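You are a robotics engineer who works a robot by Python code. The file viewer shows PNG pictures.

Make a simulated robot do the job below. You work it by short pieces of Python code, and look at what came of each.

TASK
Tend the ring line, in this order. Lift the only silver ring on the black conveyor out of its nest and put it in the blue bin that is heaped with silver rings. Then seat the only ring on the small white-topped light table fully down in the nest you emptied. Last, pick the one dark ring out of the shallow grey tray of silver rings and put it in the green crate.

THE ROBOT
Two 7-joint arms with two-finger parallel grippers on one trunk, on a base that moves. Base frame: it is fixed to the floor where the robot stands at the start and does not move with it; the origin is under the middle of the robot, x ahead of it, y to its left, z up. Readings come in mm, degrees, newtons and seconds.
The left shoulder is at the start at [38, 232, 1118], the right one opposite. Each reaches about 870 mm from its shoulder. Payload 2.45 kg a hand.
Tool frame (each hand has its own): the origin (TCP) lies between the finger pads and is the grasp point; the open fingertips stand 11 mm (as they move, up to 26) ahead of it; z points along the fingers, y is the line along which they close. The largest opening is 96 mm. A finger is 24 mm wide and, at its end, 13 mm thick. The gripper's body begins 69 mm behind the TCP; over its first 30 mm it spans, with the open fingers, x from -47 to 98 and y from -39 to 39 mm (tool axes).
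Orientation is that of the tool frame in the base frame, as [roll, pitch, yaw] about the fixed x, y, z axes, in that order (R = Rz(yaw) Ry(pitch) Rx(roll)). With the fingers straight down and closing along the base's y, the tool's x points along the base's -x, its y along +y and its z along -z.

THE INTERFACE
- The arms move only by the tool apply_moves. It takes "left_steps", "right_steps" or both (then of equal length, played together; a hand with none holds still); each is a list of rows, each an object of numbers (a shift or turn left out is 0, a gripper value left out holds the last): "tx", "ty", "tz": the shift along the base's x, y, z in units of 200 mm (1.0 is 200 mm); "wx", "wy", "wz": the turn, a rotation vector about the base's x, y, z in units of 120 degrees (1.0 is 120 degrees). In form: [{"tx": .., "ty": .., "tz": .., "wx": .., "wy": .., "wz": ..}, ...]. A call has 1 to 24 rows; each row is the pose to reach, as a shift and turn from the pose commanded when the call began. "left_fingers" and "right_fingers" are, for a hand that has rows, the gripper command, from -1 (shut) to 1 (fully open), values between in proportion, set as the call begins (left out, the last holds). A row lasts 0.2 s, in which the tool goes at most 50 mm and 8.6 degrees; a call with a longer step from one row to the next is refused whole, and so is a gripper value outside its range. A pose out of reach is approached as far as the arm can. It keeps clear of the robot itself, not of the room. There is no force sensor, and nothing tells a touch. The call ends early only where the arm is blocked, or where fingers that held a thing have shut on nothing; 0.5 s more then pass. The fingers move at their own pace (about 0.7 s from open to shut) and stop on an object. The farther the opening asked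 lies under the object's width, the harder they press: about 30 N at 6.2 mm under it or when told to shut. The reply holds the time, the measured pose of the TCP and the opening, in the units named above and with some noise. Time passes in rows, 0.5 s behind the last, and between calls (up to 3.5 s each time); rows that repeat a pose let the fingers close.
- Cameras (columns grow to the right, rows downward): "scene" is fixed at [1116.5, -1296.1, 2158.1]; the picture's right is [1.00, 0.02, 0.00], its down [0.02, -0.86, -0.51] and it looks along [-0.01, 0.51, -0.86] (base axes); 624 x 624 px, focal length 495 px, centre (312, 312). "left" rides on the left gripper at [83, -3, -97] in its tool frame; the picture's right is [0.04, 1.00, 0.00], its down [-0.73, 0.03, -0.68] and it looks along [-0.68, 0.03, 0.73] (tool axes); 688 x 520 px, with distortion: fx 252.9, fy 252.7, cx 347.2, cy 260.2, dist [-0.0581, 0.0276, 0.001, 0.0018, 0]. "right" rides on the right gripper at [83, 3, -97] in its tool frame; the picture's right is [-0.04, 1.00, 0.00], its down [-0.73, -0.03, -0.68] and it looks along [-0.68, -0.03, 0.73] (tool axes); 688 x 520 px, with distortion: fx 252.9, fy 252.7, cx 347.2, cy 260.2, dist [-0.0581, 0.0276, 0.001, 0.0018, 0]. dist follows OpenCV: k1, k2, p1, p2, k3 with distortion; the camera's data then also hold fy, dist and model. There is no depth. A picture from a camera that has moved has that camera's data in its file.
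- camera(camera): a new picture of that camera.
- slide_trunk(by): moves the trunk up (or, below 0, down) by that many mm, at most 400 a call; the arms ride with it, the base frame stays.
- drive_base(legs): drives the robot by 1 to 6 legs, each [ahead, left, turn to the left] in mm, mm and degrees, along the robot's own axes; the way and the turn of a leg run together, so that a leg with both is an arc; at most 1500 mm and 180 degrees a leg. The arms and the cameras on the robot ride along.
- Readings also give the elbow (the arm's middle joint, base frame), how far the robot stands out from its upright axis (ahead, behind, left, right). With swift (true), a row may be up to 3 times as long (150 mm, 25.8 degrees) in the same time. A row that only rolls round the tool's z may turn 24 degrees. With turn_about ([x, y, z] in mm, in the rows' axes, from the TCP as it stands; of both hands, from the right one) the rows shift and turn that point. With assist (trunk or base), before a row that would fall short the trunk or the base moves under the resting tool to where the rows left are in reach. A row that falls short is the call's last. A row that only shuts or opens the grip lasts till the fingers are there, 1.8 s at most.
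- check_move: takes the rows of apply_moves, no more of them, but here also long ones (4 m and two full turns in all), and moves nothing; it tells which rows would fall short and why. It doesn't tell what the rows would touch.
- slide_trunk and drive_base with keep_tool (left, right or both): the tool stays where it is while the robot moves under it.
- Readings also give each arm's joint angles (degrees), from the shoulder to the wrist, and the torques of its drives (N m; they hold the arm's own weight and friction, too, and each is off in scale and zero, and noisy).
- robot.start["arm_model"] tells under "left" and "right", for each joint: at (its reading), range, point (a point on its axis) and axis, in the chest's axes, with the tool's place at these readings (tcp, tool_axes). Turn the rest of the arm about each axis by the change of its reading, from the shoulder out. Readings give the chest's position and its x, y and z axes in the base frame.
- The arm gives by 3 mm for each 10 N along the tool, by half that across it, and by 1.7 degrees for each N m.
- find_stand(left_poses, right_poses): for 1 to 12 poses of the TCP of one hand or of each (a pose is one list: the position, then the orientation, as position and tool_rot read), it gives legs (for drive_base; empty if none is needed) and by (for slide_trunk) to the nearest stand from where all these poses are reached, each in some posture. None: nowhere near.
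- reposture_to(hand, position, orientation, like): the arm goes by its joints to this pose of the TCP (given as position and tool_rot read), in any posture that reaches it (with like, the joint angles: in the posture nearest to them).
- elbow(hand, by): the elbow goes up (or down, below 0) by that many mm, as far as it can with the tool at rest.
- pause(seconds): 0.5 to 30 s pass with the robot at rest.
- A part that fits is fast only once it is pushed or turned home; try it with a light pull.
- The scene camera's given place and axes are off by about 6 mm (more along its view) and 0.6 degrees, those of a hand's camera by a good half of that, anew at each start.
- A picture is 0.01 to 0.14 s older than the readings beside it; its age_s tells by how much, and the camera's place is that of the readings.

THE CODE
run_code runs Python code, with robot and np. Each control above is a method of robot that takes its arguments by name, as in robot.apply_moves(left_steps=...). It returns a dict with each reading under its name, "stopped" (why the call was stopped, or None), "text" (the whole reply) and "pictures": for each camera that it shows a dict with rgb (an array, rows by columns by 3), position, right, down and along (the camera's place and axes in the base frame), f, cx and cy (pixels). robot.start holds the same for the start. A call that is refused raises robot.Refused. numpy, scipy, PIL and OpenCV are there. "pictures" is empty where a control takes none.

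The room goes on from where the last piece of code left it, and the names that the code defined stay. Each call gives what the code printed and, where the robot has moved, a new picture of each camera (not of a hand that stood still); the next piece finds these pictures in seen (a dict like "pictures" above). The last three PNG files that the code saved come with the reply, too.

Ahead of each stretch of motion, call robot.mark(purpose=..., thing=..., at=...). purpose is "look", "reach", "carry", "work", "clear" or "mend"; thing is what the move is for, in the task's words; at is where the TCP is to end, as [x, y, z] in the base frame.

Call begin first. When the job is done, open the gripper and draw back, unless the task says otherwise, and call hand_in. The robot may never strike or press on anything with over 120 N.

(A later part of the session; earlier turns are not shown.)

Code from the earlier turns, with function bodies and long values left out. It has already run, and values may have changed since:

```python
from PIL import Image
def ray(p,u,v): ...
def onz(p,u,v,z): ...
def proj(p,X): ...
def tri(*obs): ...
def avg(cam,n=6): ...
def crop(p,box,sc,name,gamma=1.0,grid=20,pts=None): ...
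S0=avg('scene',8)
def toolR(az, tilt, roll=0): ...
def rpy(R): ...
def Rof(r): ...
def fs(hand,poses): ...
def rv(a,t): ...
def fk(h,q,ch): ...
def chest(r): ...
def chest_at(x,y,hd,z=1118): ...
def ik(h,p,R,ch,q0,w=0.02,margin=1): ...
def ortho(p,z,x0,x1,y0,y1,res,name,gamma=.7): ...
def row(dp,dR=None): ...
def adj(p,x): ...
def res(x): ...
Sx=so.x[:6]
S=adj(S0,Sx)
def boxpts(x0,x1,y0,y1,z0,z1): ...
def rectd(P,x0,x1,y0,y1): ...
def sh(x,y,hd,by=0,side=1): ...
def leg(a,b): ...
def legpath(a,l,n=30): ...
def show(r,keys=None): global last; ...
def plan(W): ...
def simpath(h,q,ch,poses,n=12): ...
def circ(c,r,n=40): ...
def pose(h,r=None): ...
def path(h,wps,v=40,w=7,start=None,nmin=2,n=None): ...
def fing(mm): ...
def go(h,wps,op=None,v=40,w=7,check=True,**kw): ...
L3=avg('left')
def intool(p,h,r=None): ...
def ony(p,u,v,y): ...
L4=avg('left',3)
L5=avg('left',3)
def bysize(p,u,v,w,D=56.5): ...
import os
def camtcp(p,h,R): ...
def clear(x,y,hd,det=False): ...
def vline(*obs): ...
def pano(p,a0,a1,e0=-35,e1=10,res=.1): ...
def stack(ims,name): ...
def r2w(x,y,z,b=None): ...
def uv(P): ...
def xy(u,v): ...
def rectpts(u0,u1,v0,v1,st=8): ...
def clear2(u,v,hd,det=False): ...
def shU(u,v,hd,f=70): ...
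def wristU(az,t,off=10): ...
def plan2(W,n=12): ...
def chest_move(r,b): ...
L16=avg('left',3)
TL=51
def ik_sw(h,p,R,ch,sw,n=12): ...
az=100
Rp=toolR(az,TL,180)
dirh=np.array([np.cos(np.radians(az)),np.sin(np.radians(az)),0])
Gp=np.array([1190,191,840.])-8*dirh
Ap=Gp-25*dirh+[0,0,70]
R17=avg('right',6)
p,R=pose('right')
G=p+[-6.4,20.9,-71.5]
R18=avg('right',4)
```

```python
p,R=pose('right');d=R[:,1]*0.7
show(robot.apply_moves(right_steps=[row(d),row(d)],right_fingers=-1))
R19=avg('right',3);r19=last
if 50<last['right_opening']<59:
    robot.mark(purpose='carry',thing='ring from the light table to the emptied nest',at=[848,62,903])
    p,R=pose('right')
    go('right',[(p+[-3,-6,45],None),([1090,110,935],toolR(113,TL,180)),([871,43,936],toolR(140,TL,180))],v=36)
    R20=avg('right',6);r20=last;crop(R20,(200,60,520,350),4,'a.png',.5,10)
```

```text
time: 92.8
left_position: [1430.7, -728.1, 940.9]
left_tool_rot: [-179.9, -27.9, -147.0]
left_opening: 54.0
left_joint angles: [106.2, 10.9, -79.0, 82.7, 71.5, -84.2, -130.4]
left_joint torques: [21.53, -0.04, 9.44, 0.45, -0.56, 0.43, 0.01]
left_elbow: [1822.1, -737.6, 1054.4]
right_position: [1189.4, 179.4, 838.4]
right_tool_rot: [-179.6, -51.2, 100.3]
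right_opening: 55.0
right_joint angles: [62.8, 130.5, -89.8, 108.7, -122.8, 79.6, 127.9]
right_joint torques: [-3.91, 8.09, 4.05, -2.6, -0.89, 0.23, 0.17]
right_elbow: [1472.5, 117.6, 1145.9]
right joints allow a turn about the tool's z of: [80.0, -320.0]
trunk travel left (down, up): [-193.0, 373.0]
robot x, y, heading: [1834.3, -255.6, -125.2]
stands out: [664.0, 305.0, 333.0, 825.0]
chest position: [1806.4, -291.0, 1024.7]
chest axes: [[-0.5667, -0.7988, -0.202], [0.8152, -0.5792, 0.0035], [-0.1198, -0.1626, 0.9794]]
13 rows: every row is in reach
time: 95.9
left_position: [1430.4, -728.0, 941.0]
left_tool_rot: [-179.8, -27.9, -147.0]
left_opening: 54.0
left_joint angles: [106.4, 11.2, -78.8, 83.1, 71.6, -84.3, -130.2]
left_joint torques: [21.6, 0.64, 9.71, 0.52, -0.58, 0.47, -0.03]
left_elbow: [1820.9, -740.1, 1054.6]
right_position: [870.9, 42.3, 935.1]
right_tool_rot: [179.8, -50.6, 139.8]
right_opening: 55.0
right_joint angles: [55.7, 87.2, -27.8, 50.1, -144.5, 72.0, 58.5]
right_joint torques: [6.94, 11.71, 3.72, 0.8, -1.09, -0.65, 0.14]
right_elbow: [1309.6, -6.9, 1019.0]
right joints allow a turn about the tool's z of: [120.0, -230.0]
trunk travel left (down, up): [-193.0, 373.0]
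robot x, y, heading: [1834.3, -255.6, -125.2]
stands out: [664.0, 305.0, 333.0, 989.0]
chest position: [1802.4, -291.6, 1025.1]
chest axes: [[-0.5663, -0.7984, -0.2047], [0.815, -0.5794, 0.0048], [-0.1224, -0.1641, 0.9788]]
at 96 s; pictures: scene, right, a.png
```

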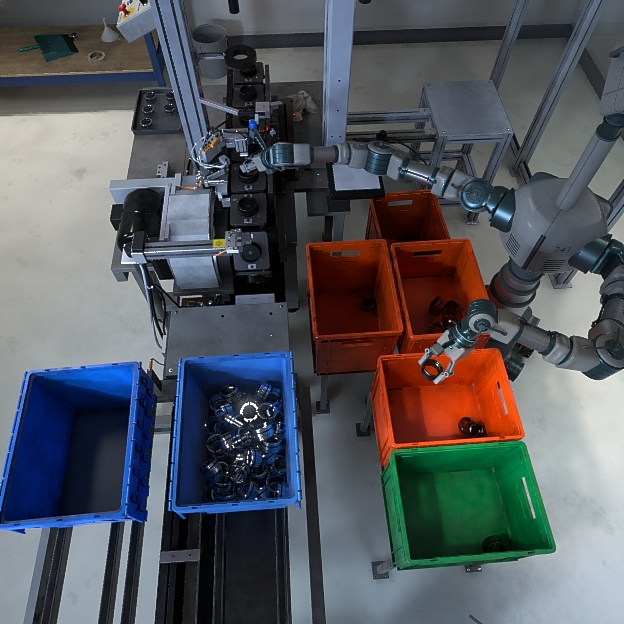

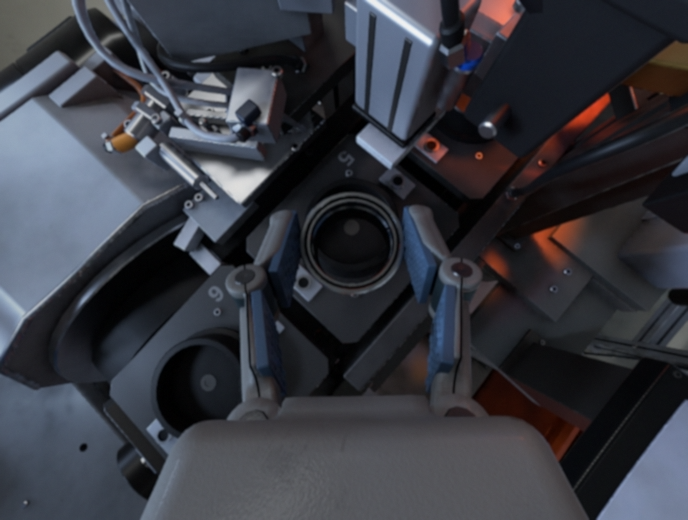

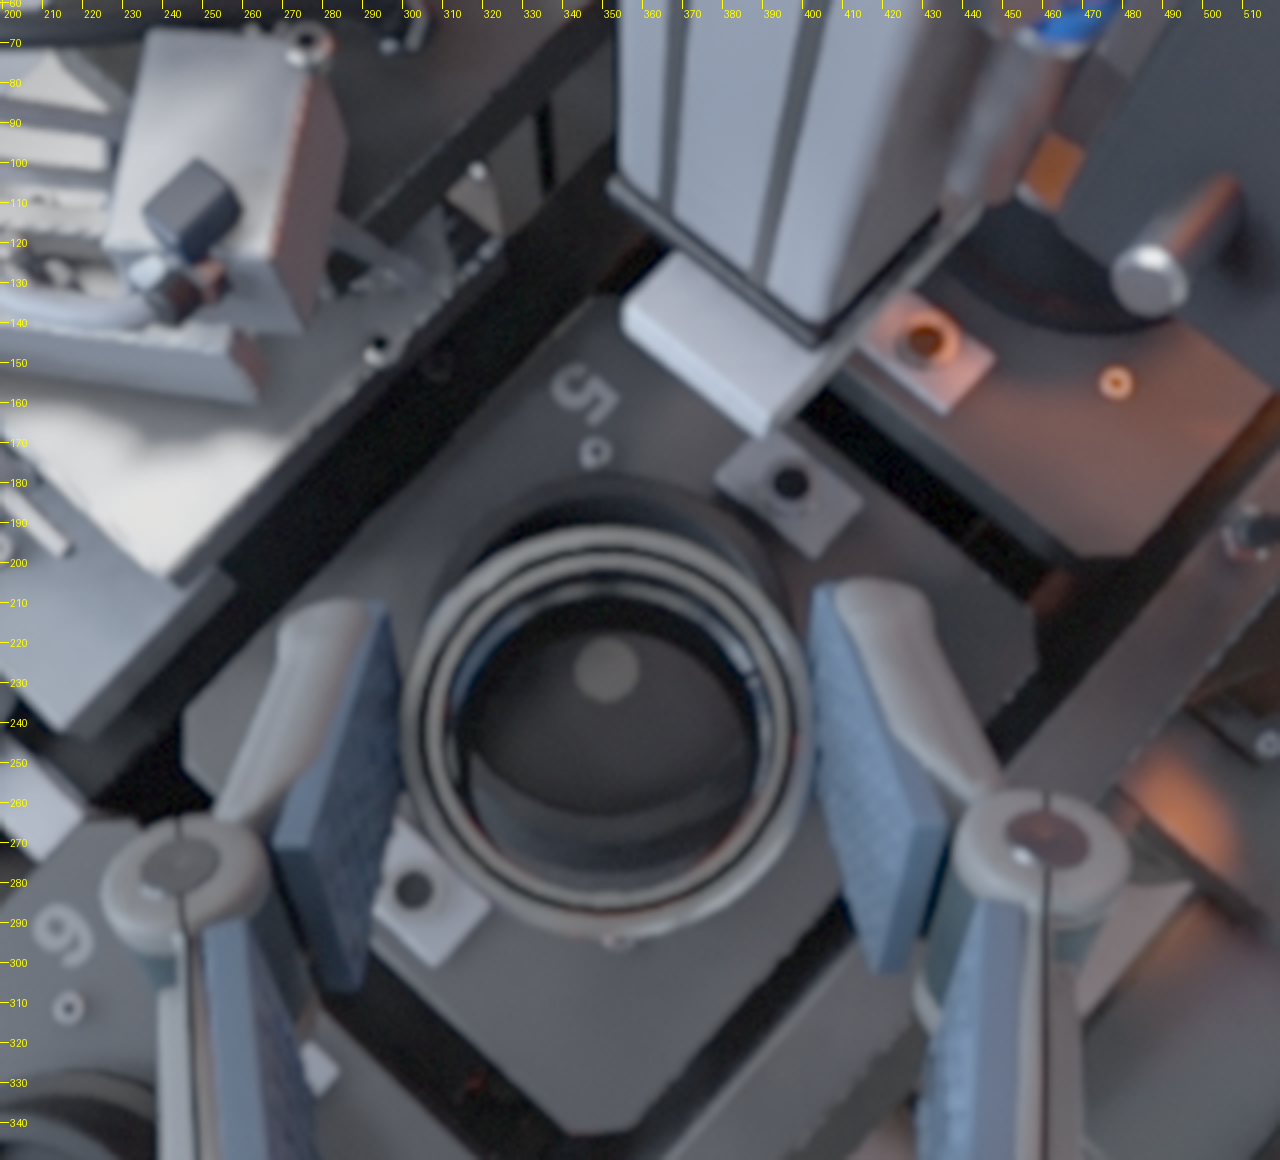

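```python
print(R19['position'],R20['position'])
for z in(855,858,861):
    a,b=onz(R20,397.3,180.3,z),onz(R20,302.8,282,z);print(z,a.round(1),b.round(1),np.linalg.norm(a-b).round(1),((a+b)/2).round(1))
    a,b=onz(L3,315.3,273.5,z),onz(L3,284.5,367.5,z);print('  L3 tags',np.linalg.norm(a-b).round(1))
print('dot',[onz(R20,351,227.3,z).round(1) for z in(862,865,868)])
hc=R19['position'][2]-832;zt=R20['position'][2]-hc
print('ring top z',zt,(onz(R20,351.3,196.3,zt)+onz(R20,351.3,286,zt))/2,(onz(R20,305.3,241,zt)+onz(R20,397.8,241,zt))/2,np.linalg.norm(onz(R20,351.3,196.3,zt)-onz(R20,351.3,286,zt)),np.linalg.norm(onz(R20,305.3,241,zt)-onz(R20,397.8,241,zt)))
print('rim',onz(R20,351,177.5,879),onz(R20,351,270,879),onz(R20,351,184,879),onz(R20,351,264,879))
print('foot',tri((R20,390,168),(L5,383,192)),tri((R20,355,140),(L5,317,169)))
crop(R19,(290,180,415,305),5,'a.png',.5,10);crop(R18,(290,180,415,305),5,'b.png',.5,10);crop(R20,(290,180,415,305),5,'c.png',.4,10)
ims=[Image.open(n).copy() for n in('b.png','a.png','c.png')];c=Image.new('RGB',(625*3,625))
for i,m in enumerate(ims):c.paste(m,(625*i,0))
os.remove('a.png');os.remove('b.png');c.save('c.png')
```

```text
[1198.4  158.5  964.6] [ 888.1   30.9 1061.1]
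855 [840.  124.1 855. ] [851.7   6.5 855. ] 118.2 [845.9  65.3 855. ]
  L3 tags 117.9
858 [840.7 122.8 858. ] [852.3   6.9 858. ] 116.5 [846.5  64.8 858. ]
  L3 tags 116.6
861 [841.4 121.4 861. ] [852.8   7.2 861. ] 114.7 [847.1  64.3 861. ]
  L3 tags 115.3
dot [array([845.7,  65.3, 862. ]), array([846.3,  64.8, 865. ]), array([847. ,  64.3, 868. ])]
ring top z 928.5000000000001 [865.12036642  49.29598868 928.5       ] [865.54163797  48.90294294 928.5       ] 49.18066047927665 49.5885155031997
rim [820.0163843   88.83697028 879.        ] [872.90328853  41.09673075 879.        ] [823.96474381  85.27529304 879.        ] [869.65786024  44.0282944  879.        ]
foot (array([848.4,  92.7, 927.6]), [0.7, 0.7]) (array([821. ,  90.6, 926.1]), [1.0, 1.0])
at 96 s; pictures: c.png
```

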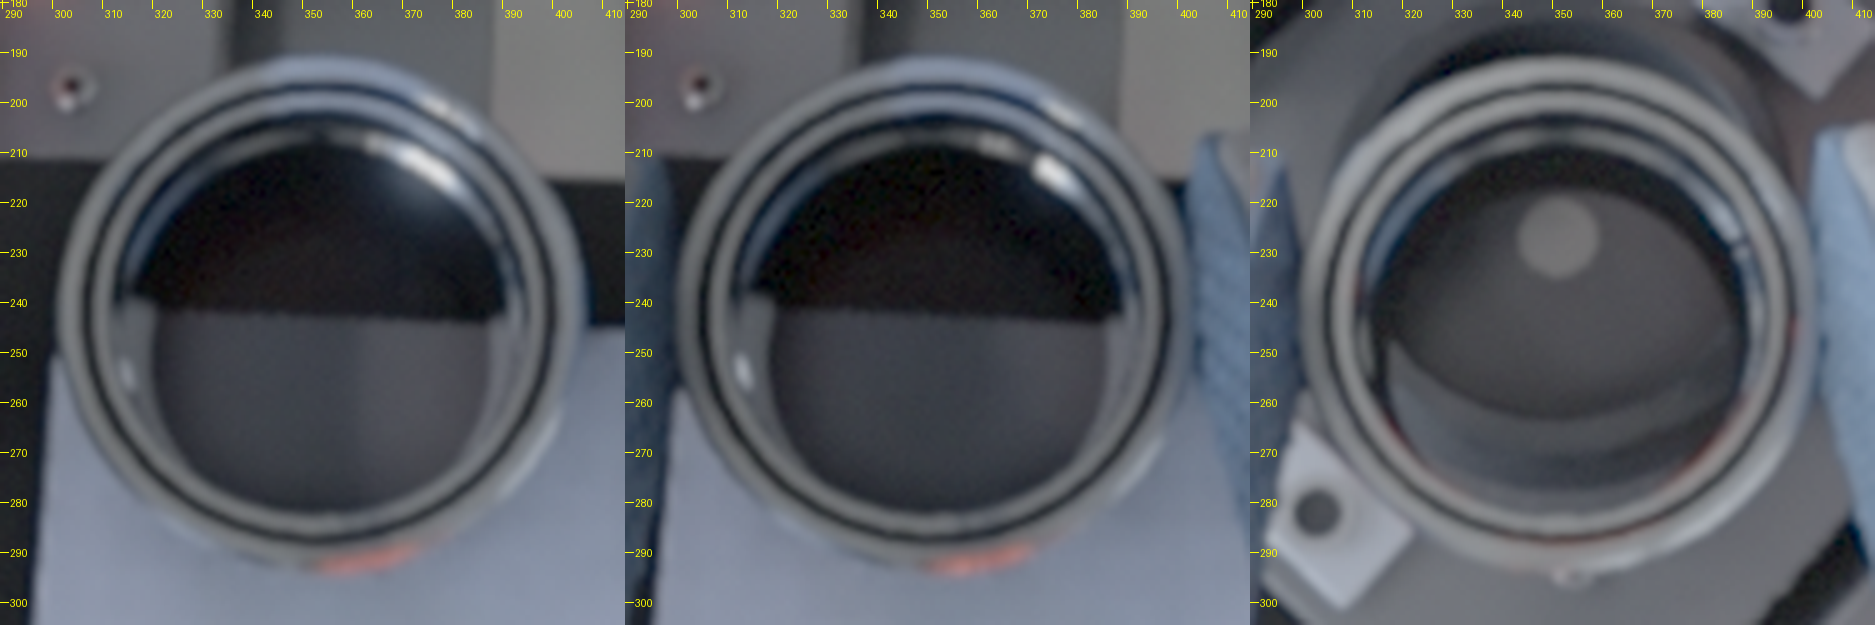

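```python
p,R=pose('right');dR=rv(R[:,1],np.radians(0.35))
print(rpy(dR@R))
d=np.array([-18.8,15.7,-13.5])
rows=[row(d*[.3,.3,.5],dR),row(d*[.75,.75,1],dR),row(d,dR)]
t=robot.check_move(right_steps=rows)['text'];print(t)
robot.mark(purpose='carry',thing='ring from the light table to the emptied nest',at=(p+[-18.8,15.7,-31.5]).round().tolist())
if 'short' not in t and rpy(dR@R)[1]<-50.7:
    show(robot.apply_moves(right_steps=rows))
    R21=avg('right',6);r21=last;crop(R21,(260,140,450,340),6,'a.png',.45,10)
```

```text
[179.8, -50.95, 139.8]
every row is in reach
time: 97.6
left_position: [1430.6, -728.0, 941.0]
left_tool_rot: [-179.9, -27.9, -147.0]
left_opening: 54.0
left_joint angles: [106.4, 11.2, -78.8, 83.1, 71.6, -84.3, -130.2]
left_joint torques: [21.6, 0.58, 9.52, 0.35, -0.67, 0.45, -0.06]
left_elbow: [1820.9, -740.1, 1054.6]
right_position: [851.4, 58.9, 922.0]
right_tool_rot: [180.0, -51.4, 139.6]
right_opening: 55.0
right_joint angles: [63.8, 81.3, -26.3, 39.8, -152.9, 67.3, 51.9]
right_joint torques: [8.45, 10.32, 2.8, 1.63, -0.87, -0.64, 0.07]
right_elbow: [1295.4, -36.6, 1005.7]
right joints allow a turn about the tool's z of: [120.0, -220.0]
trunk travel left (down, up): [-193.0, 373.0]
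robot x, y, heading: [1834.3, -255.6, -125.2]
stands out: [664.0, 305.0, 334.0, 1013.0]
chest position: [1802.6, -291.6, 1025.1]
chest axes: [[-0.5661, -0.7985, -0.2046], [0.8152, -0.5792, 0.0047], [-0.1222, -0.1641, 0.9788]]
at 98 s; pictures: scene, right, a.png
```

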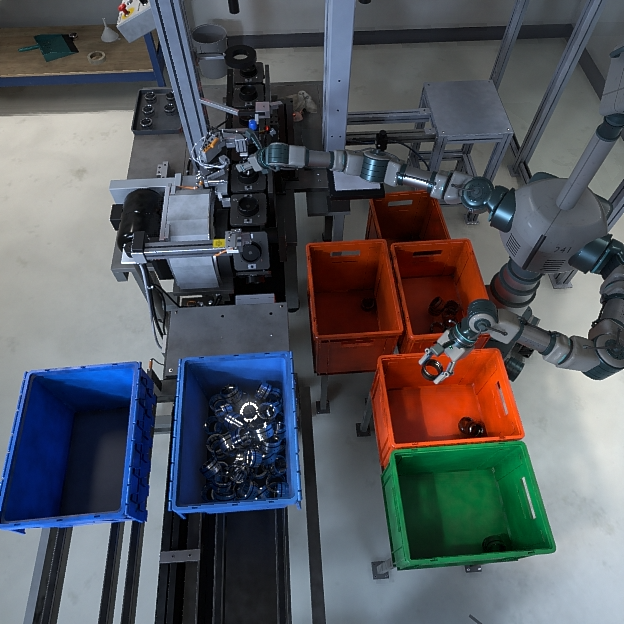

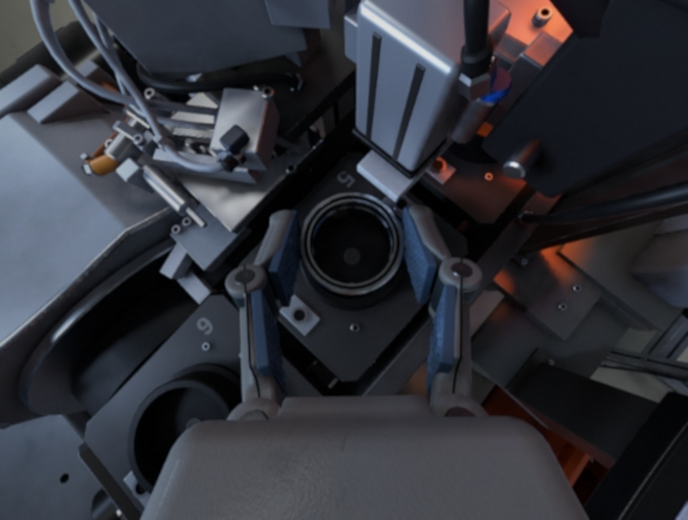

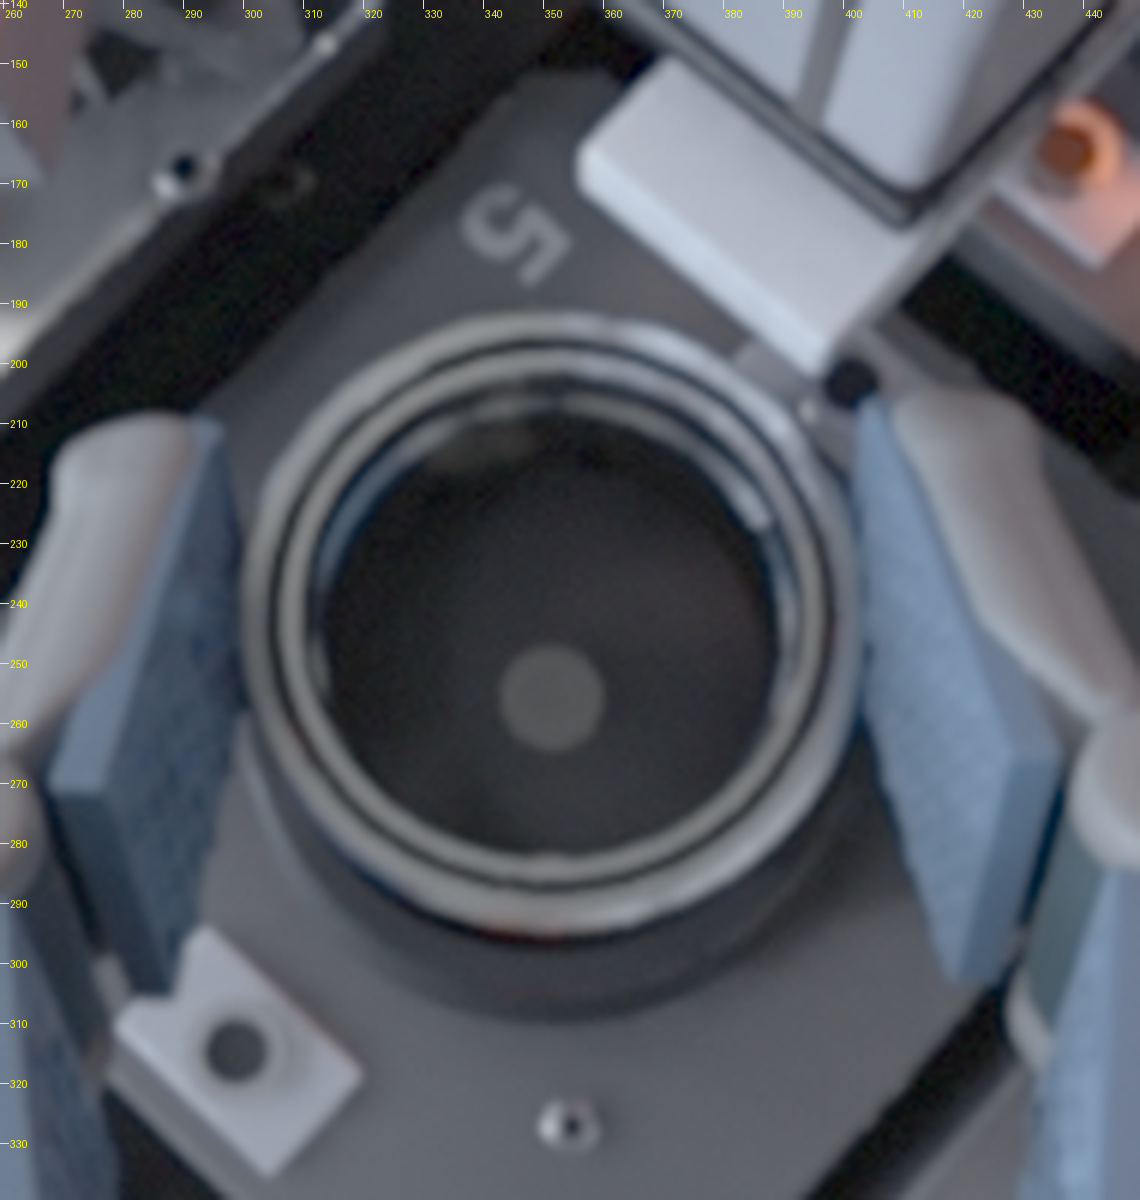

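```python
zt=R21['position'][2]-hc
rc=(onz(R21,351.3,196.3,zt)+onz(R21,351.3,286.7,zt))/2;nc=onz(R21,351.4,255.7,865)
a,b=onz(R21,401,203.7,858),onz(R21,298.8,314.6,858)
print(zt,rc,nc,(a+b)/2,np.linalg.norm(a-b),nc-rc)
```

```text
914.6999999999999 [849.19071361  64.79177506 914.7       ] [848.83612507  64.24550806 865.        ] [848.91805887  63.89189591 858.        ] 115.51649672599542 [ -0.35458854  -0.546267   -49.7       ]
at 98 s; pictures: none, as the robot has not moved
```

```python
p,R=pose('right')
rows=[row([-.35,-.6,-4]),row([-.35,-.6,-10]),row([-.35,-.6,-16]),row([-.35,-.6,-20])]
robot.mark(purpose='work',thing='seat the ring fully down in the emptied nest',at=(p+[0,0,-19]).round().tolist())
show(robot.apply_moves(right_steps=rows))
R22=avg('right',6);r22=last;crop(R22,(260,140,450,340),6,'a.png',.45,10);print(R22['position'][2]-hc)
```

```text
time: 98.7
left_position: [1430.4, -728.2, 940.7]
left_tool_rot: [-179.9, -27.9, -147.0]
left_opening: 54.0
left_joint angles: [106.4, 11.2, -78.8, 83.1, 71.6, -84.3, -130.2]
left_joint torques: [21.64, -0.2, 9.5, 0.52, -0.63, 0.3, -0.05]
left_elbow: [1820.9, -740.1, 1054.6]
right_position: [853.7, 57.7, 901.8]
right_tool_rot: [179.9, -51.3, 139.6]
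right_opening: 55.0
right_joint angles: [58.3, 82.0, -26.7, 40.4, -149.5, 65.3, 55.0]
right_joint torques: [7.96, 11.83, 3.17, 1.42, -0.87, -0.63, 0.06]
right_elbow: [1296.2, -27.2, 997.9]
right joints allow a turn about the tool's z of: [120.0, -230.0]
trunk travel left (down, up): [-193.0, 373.0]
robot x, y, heading: [1834.3, -255.6, -125.2]
stands out: [665.0, 305.0, 333.0, 1012.0]
chest position: [1802.3, -291.8, 1025.0]
chest axes: [[-0.5661, -0.7984, -0.205], [0.8152, -0.5792, 0.0047], [-0.1225, -0.1644, 0.9788]]
895.5000000000001
at 99 s; pictures: scene, right, a.png
```

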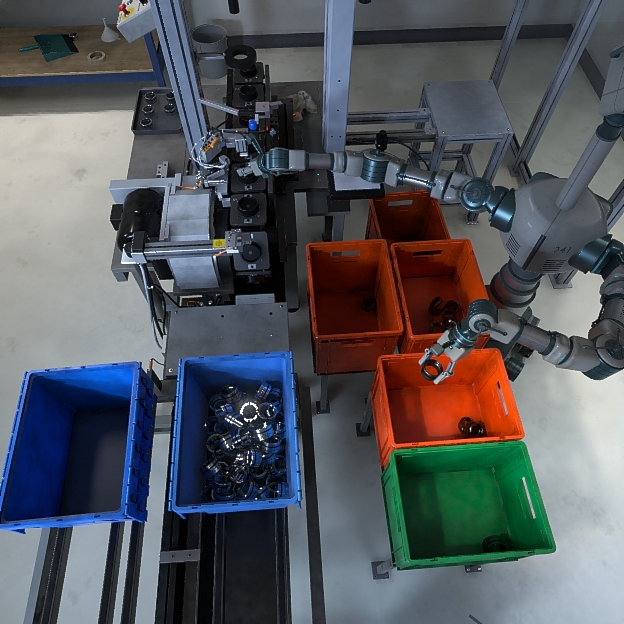

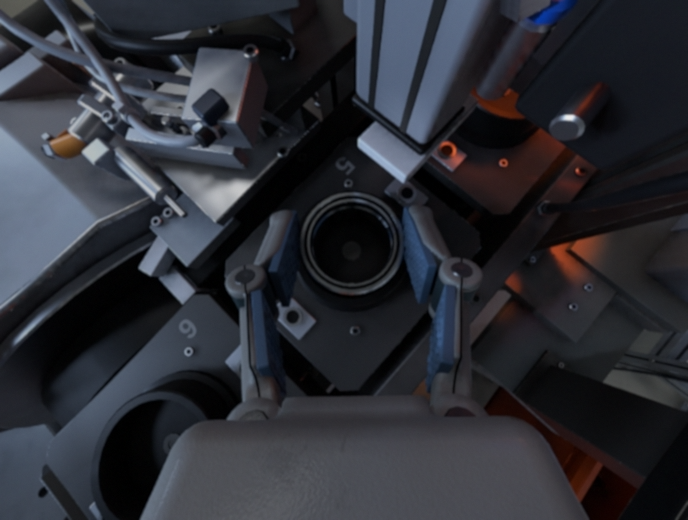

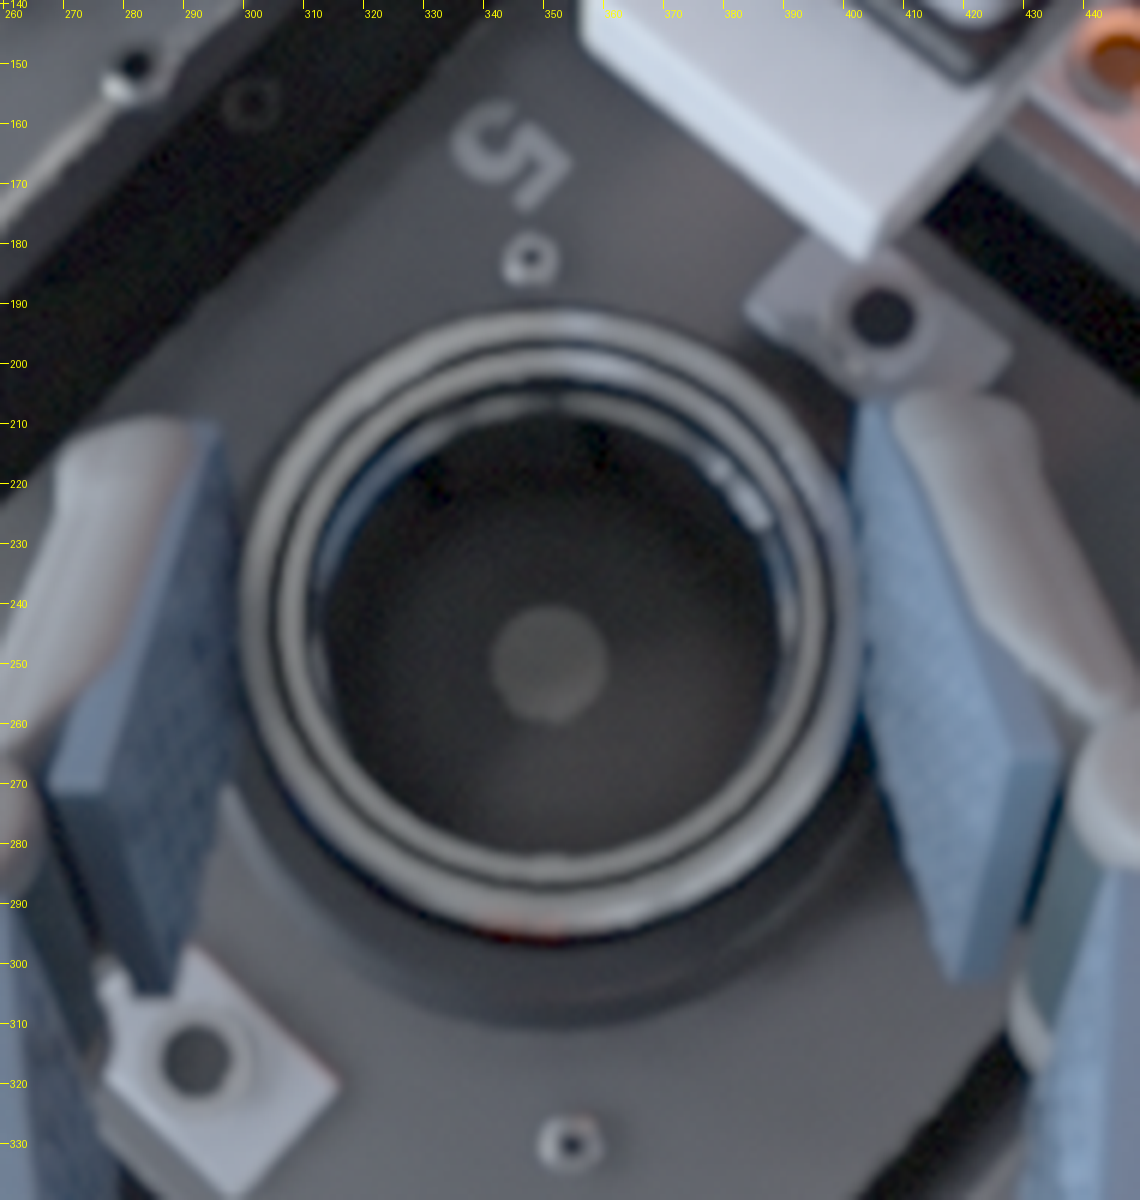

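```python
from scipy.ndimage import map_coordinates
from scipy.optimize import minimize
def groove(p,u,v,z):
    g=np.asarray(p['rgb'],float).mean(2);c=onz(p,u,v,z)
    def f(x):
        def I(r): q=proj(p,circ([x[0],x[1],z],r,180));return np.log(map_coordinates(g,[q[:,1],q[:,0]],order=1)+8)
        return (2*I(x[2])-I(x[2]+1.3)-I(x[2]-1.3)).mean()
    x=min(([c[0]+a,c[1]+b,r] for a in(-1,0,1) for b in(-1,0,1) for r in np.arange(23.5,26,.4)),key=f)
    return minimize(f,x,method='Nelder-Mead',options=dict(initial_simplex=np.vstack([x,np.array(x)+np.eye(3)*.3]))).x
def height(p,s1,s2,c):
    D=np.linalg.norm(onz(p,*s1,857)-onz(p,*s2,857));g=groove(p,*c,897);cz=p['position'][2]
    return round(D,2),g.round(2),round((cz-857)*100/D-(cz-897)*24.6/g[2],2)
print('ring1',height(L4,(311.5,170),(378,302.5),(349,243)))
print('ring1b',height(L3,(322,129.7),(367.3,225),(345.5,171)))
print('ring2',height(R22,(347.8,182.6),(354.7,330),(351.3,241.5)))
print(r21['right_joint torques'],r22['right_joint torques'])
```

```text
ring1 (np.float64(104.18), array([843.49,  63.27,  24.53]), np.float64(32.5))
ring1b (np.float64(103.48), array([843.12,  65.11,  24.13]), np.float64(26.82))
ring2 (np.float64(103.38), array([850.64,  64.45,  24.62]), np.float64(34.53))
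[8.45, 10.32, 2.8, 1.63, -0.87, -0.64, 0.07] [7.96, 11.83, 3.17, 1.42, -0.87, -0.63, 0.06]
at 99 s; pictures: none, as the robot has not moved
```

```python
show(robot.apply_moves(right_steps=[row([-.3,0,-2.5]),row([-.5,0,-4.5])]))
R23=avg('right',6);r23=last;crop(R23,(260,140,450,340),6,'a.png',.45,10);print(R23['position'][2]-hc)
```

```text
time: 99.6
left_position: [1430.6, -727.9, 940.9]
left_tool_rot: [-179.9, -27.9, -147.0]
left_opening: 54.0
left_joint angles: [106.4, 11.0, -78.8, 83.0, 71.6, -84.3, -130.2]
left_joint torques: [21.5, -0.43, 9.55, 0.3, -0.65, 0.42, -0.03]
left_elbow: [1822.3, -740.8, 1055.7]
right_position: [852.7, 57.5, 899.7]
right_tool_rot: [-180.0, -51.5, 139.6]
right_opening: 55.0
right_joint angles: [58.4, 81.7, -26.8, 39.8, -149.8, 64.7, 55.0]
right_joint torques: [5.94, 9.68, 2.31, 0.69, -0.08, -0.13, 0.14]
right_elbow: [1295.8, -30.3, 1002.1]
right joints allow a turn about the tool's z of: [120.0, -230.0]
trunk travel left (down, up): [-193.0, 373.0]
robot x, y, heading: [1834.3, -255.6, -125.2]
stands out: [664.0, 305.0, 334.0, 1013.0]
chest position: [1805.4, -291.8, 1025.1]
chest axes: [[-0.5664, -0.7984, -0.2044], [0.8152, -0.5792, 0.0038], [-0.1214, -0.1645, 0.9789]]
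892.7999999999998
at 100 s; pictures: scene, a.png
```

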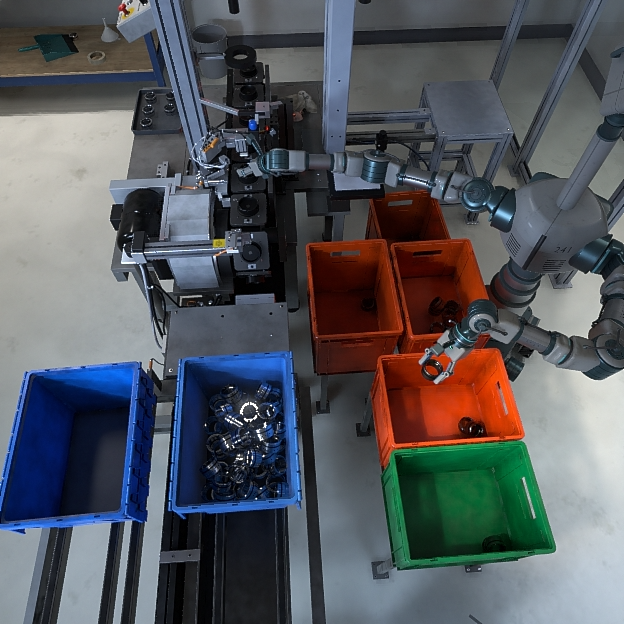

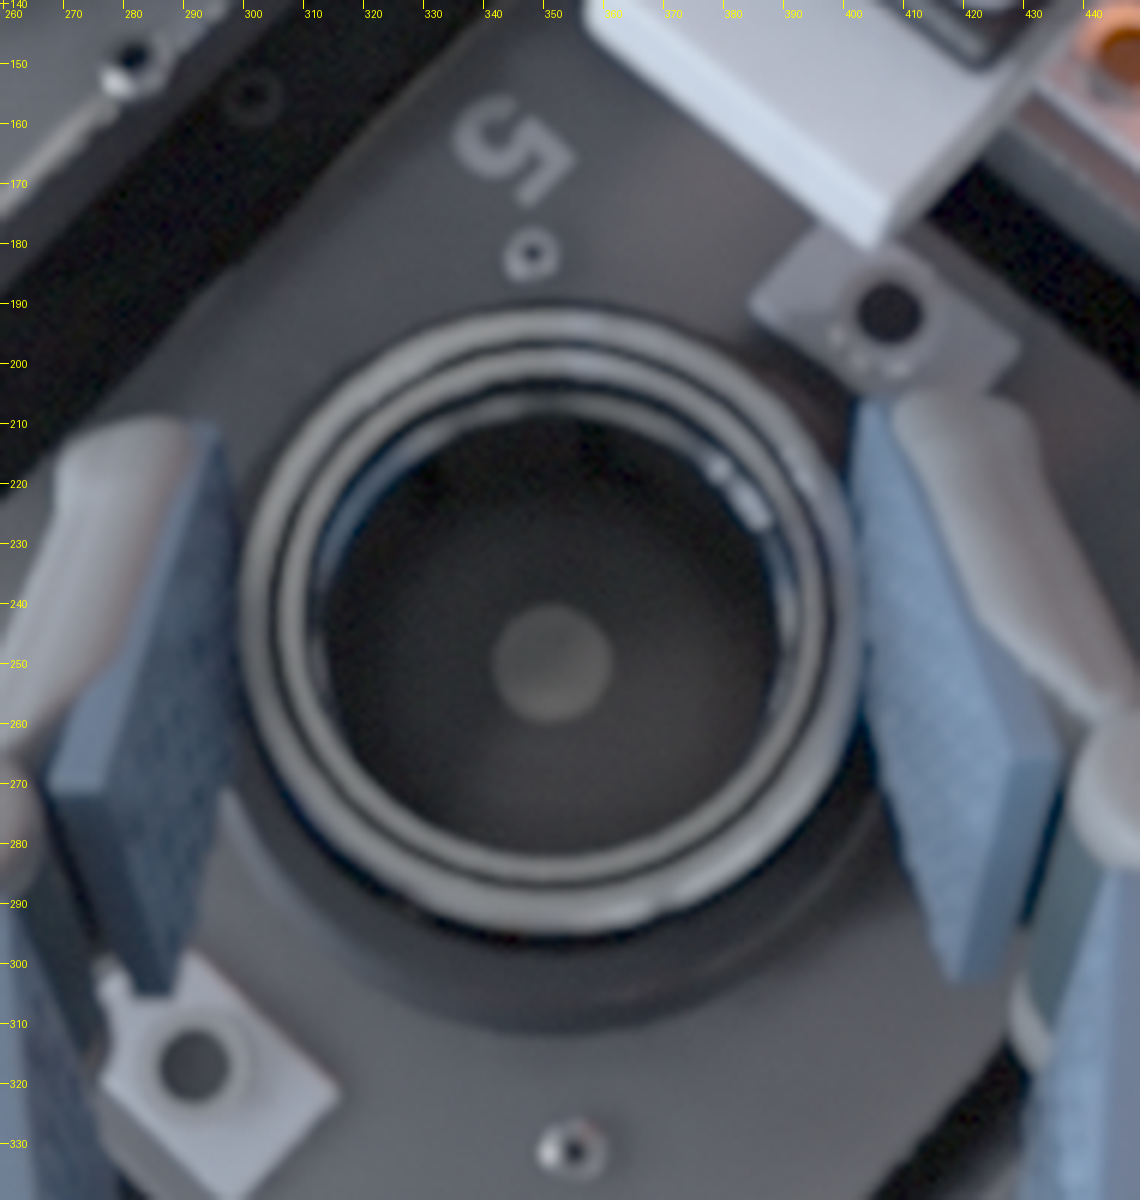

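```python
print('ring2',height(R23,(348.1,181.9),(355,331.3),(351.3,241.5)))
robot.mark(purpose='clear',thing='ring seated in the nest',at=[1130,-200,1000])
show(robot.apply_moves(right_steps=[row([0,0,2])],right_fingers=fing(70)))
R24=avg('right',4);crop(R24,(260,140,450,340),6,'a.png',.45,10)
p,R=pose('right')
go('right',[(p+[22,-19,20],None),(p+[85,-70,60],None),([1130,-200,1000],toolR(175,45,180))],v=36)
S24=adj(avg('scene',8),Sx)
crop(S0,(215,140,285,230),9,'b.png',.6,10);crop(S24,(215,140,285,230),9,'c.png',.6,10)
ims=[Image.open(n).copy() for n in('b.png','c.png')];c=Image.new('RGB',(630*2,810))
for i,m in enumerate(ims):c.paste(m,(630*i,0))
os.remove('b.png');c.save('c.png')
```

```text
ring2 (np.float64(103.23), array([848.9 ,  64.3 ,  24.11]), np.float64(32.13))
time: 100.5
left_position: [1430.2, -727.6, 941.0]
left_tool_rot: [-179.9, -27.9, -147.0]
left_opening: 54.0
left_joint angles: [106.4, 11.0, -78.8, 83.0, 71.6, -84.3, -130.1]
left_joint torques: [21.15, 0.81, 9.81, 0.78, -0.57, 0.51, -0.07]
left_elbow: [1822.3, -740.8, 1055.7]
right_position: [852.3, 57.6, 899.2]
right_tool_rot: [179.8, -51.5, 139.6]
right_opening: 70.2
right_joint angles: [58.7, 81.5, -26.8, 39.7, -150.0, 64.8, 54.8]
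right_joint torques: [6.92, 11.27, 2.81, 1.39, -0.67, -0.56, 0.12]
right_elbow: [1297.1, -33.8, 997.5]
right joints allow a turn about the tool's z of: [120.0, -230.0]
trunk travel left (down, up): [-193.0, 373.0]
robot x, y, heading: [1834.3, -255.6, -125.2]
stands out: [664.0, 305.0, 333.0, 1011.0]
chest position: [1804.9, -291.7, 1025.0]
chest axes: [[-0.5663, -0.7984, -0.2047], [0.8152, -0.5792, 0.0043], [-0.122, -0.1644, 0.9788]]
13 rows: every row is in reach
time: 104.3
left_position: [1430.2, -727.7, 940.8]
left_tool_rot: [-179.9, -27.9, -147.0]
left_opening: 54.0
left_joint angles: [106.3, 10.8, -78.9, 82.7, 71.5, -84.3, -130.2]
left_joint torques: [21.76, 0.02, 9.6, 0.37, -0.57, 0.41, -0.08]
left_elbow: [1819.6, -738.5, 1056.2]
right_position: [1127.7, -197.7, 999.8]
right_tool_rot: [-179.6, -44.7, 174.9]
right_opening: 70.2
right_joint angles: [59.0, 118.2, -37.0, 125.8, -111.0, 79.7, 80.2]
right_joint torques: [2.9, 7.13, 4.96, -2.75, -0.91, -0.26, 0.12]
right_elbow: [1409.9, 85.5, 1140.9]
right joints allow a turn about the tool's z of: [100.0, -260.0]
trunk travel left (down, up): [-193.0, 373.0]
robot x, y, heading: [1834.3, -255.6, -125.2]
stands out: [664.0, 305.0, 333.0, 652.0]
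chest position: [1805.6, -292.3, 1025.0]
chest axes: [[-0.5666, -0.7984, -0.2038], [0.8152, -0.5792, 0.003], [-0.1204, -0.1644, 0.979]]
at 104 s; pictures: scene, right, a.png, c.png
```

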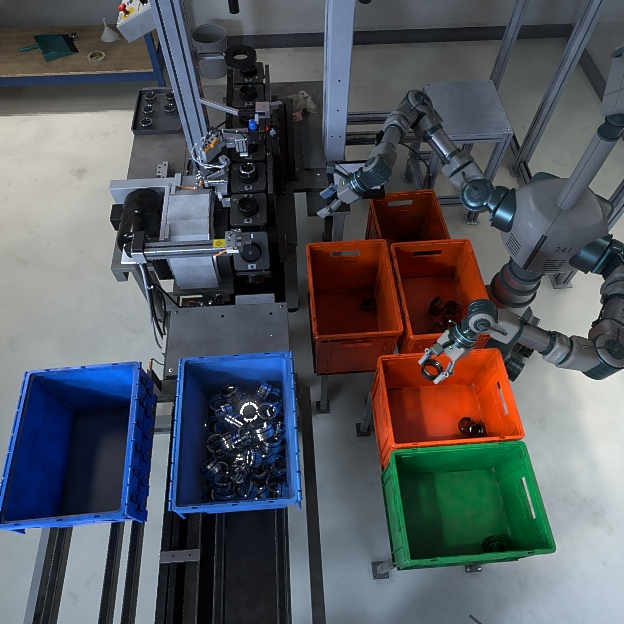

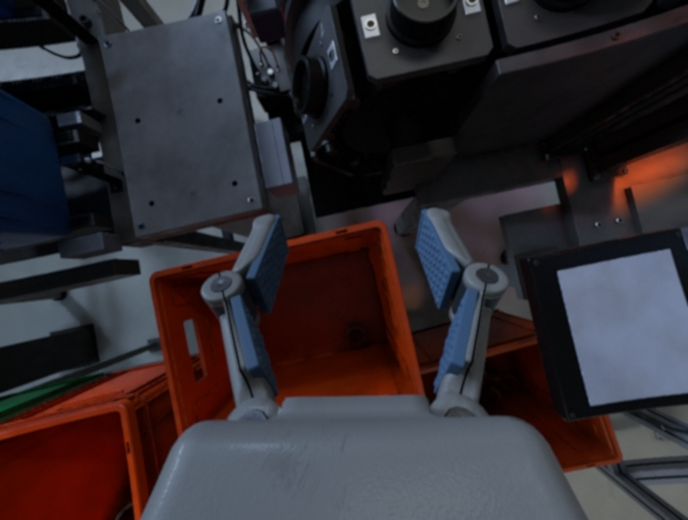

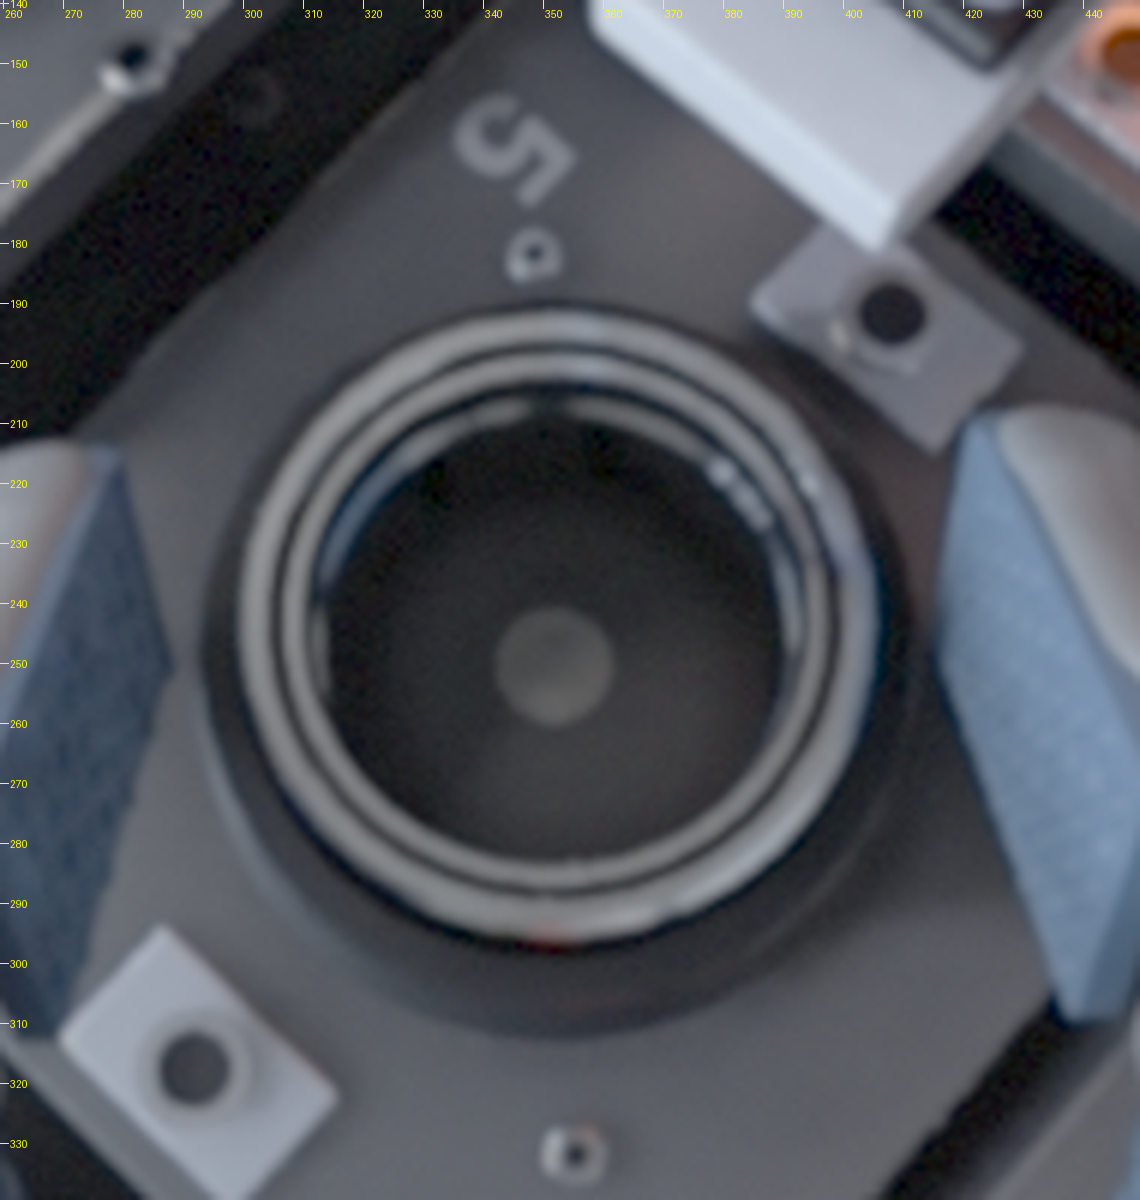

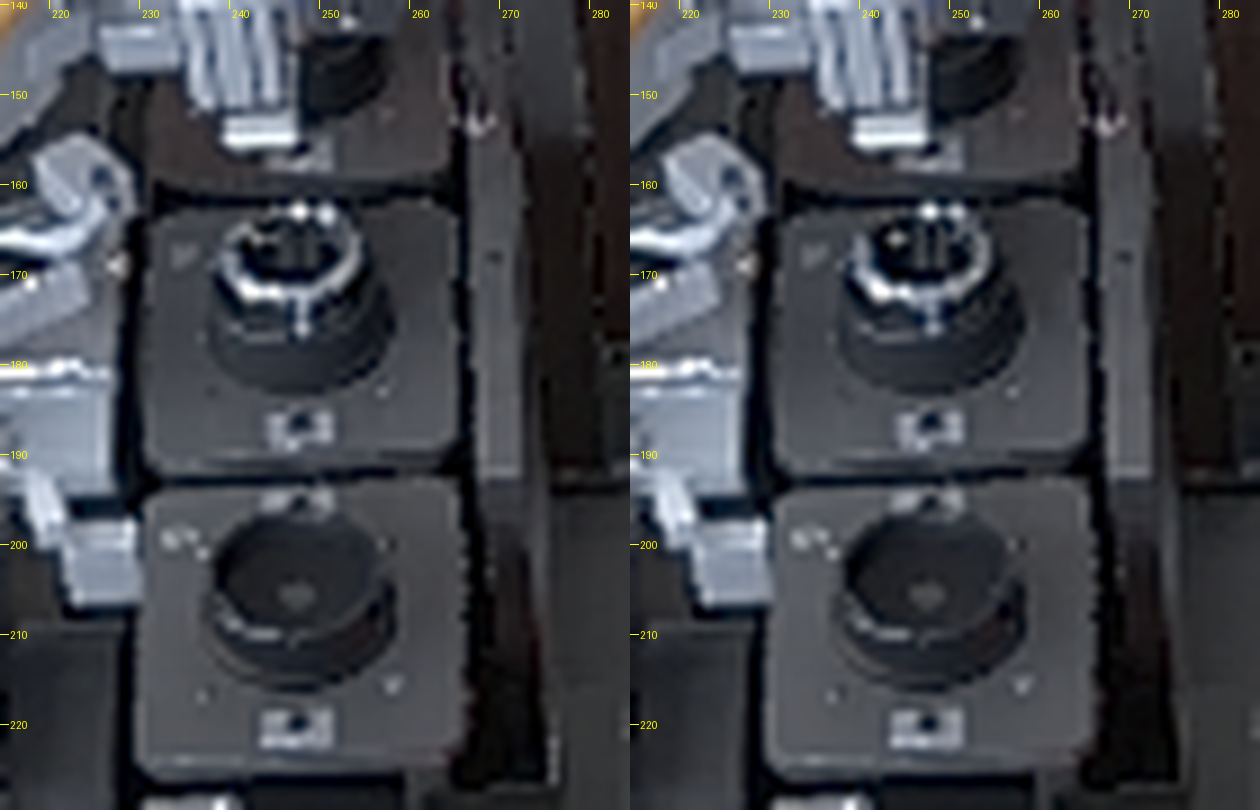

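```python
crop(L16,(0,0,300,340),4,'a.png',.5,10)
print(tri((L16,139,198),(S,493,545)),tri((L16,180,62),(S,381,477)),tri((L16,165,329),(S,524,440)),tri((L16,272,72),(S,391,450)))
print([proj(L16,onz(S,492,469,z)).round() for z in(450,475,500,525)])
cur=tuple(last['robot x, y, heading'])
def shL(u,v,hd,f=70):
    h=np.radians(hd-5.7);return np.array([u+f*np.cos(h)-232*np.sin(h),v+f*np.sin(h)+232*np.cos(h)])
tg=uv([1585,-1000]);print(tg);out=[]
for hd in range(-170,-129,5):
    for u in range(1800,1960,15):
        for v in range(-660,-470,15):
            d=np.linalg.norm(shL(u,v,hd)-tg)
            if d<545 and clear2(u,v,hd)>40:
                l,c=plan2([cur,(*xy(u,v),hd)],10)
                if min(c[0])>=40: out.append((round(np.hypot(l[0][0],l[0][1])+5*abs(l[0][2])),round(d),min(c[0][2:]),u,v,hd))
print(sorted(out)[:15])
```

```text
(array([ 1669.8, -1115.1,   493.5]), [4.0, 4.0]) (array([1347.8, -980.8,  720.2]), [45.2, 45.2]) (array([1727.9, -855.6,  721.4]), [2.1, 2.1]) (array([1336.5, -896.4,  717.8]), [0.9, 0.9])
[array([231., 265.]), array([226., 263.]), array([221., 262.]), array([215., 260.])]
[ 1477.84332864 -1152.4773733 ]
[(368, 541, 46, 1920, -585, -160), (380, 532, 46, 1920, -600, -160), (389, 544, 46, 1935, -600, -160), (415, 528, 40, 1935, -600, -165), (426, 540, 51, 1950, -600, -165), (427, 519, 48, 1935, -615, -165), (431, 498, 40, 1920, -630, -165), (437, 531, 58, 1950, -615, -165), (440, 511, 43, 1935, -630, -165), (449, 523, 47, 1950, -630, -165), (475, 508, 45, 1950, -630, -170), (488, 500, 54, 1950, -645, -170), (500, 492, 45, 1950, -660, -170)]
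at 104 s; pictures: a.png
```

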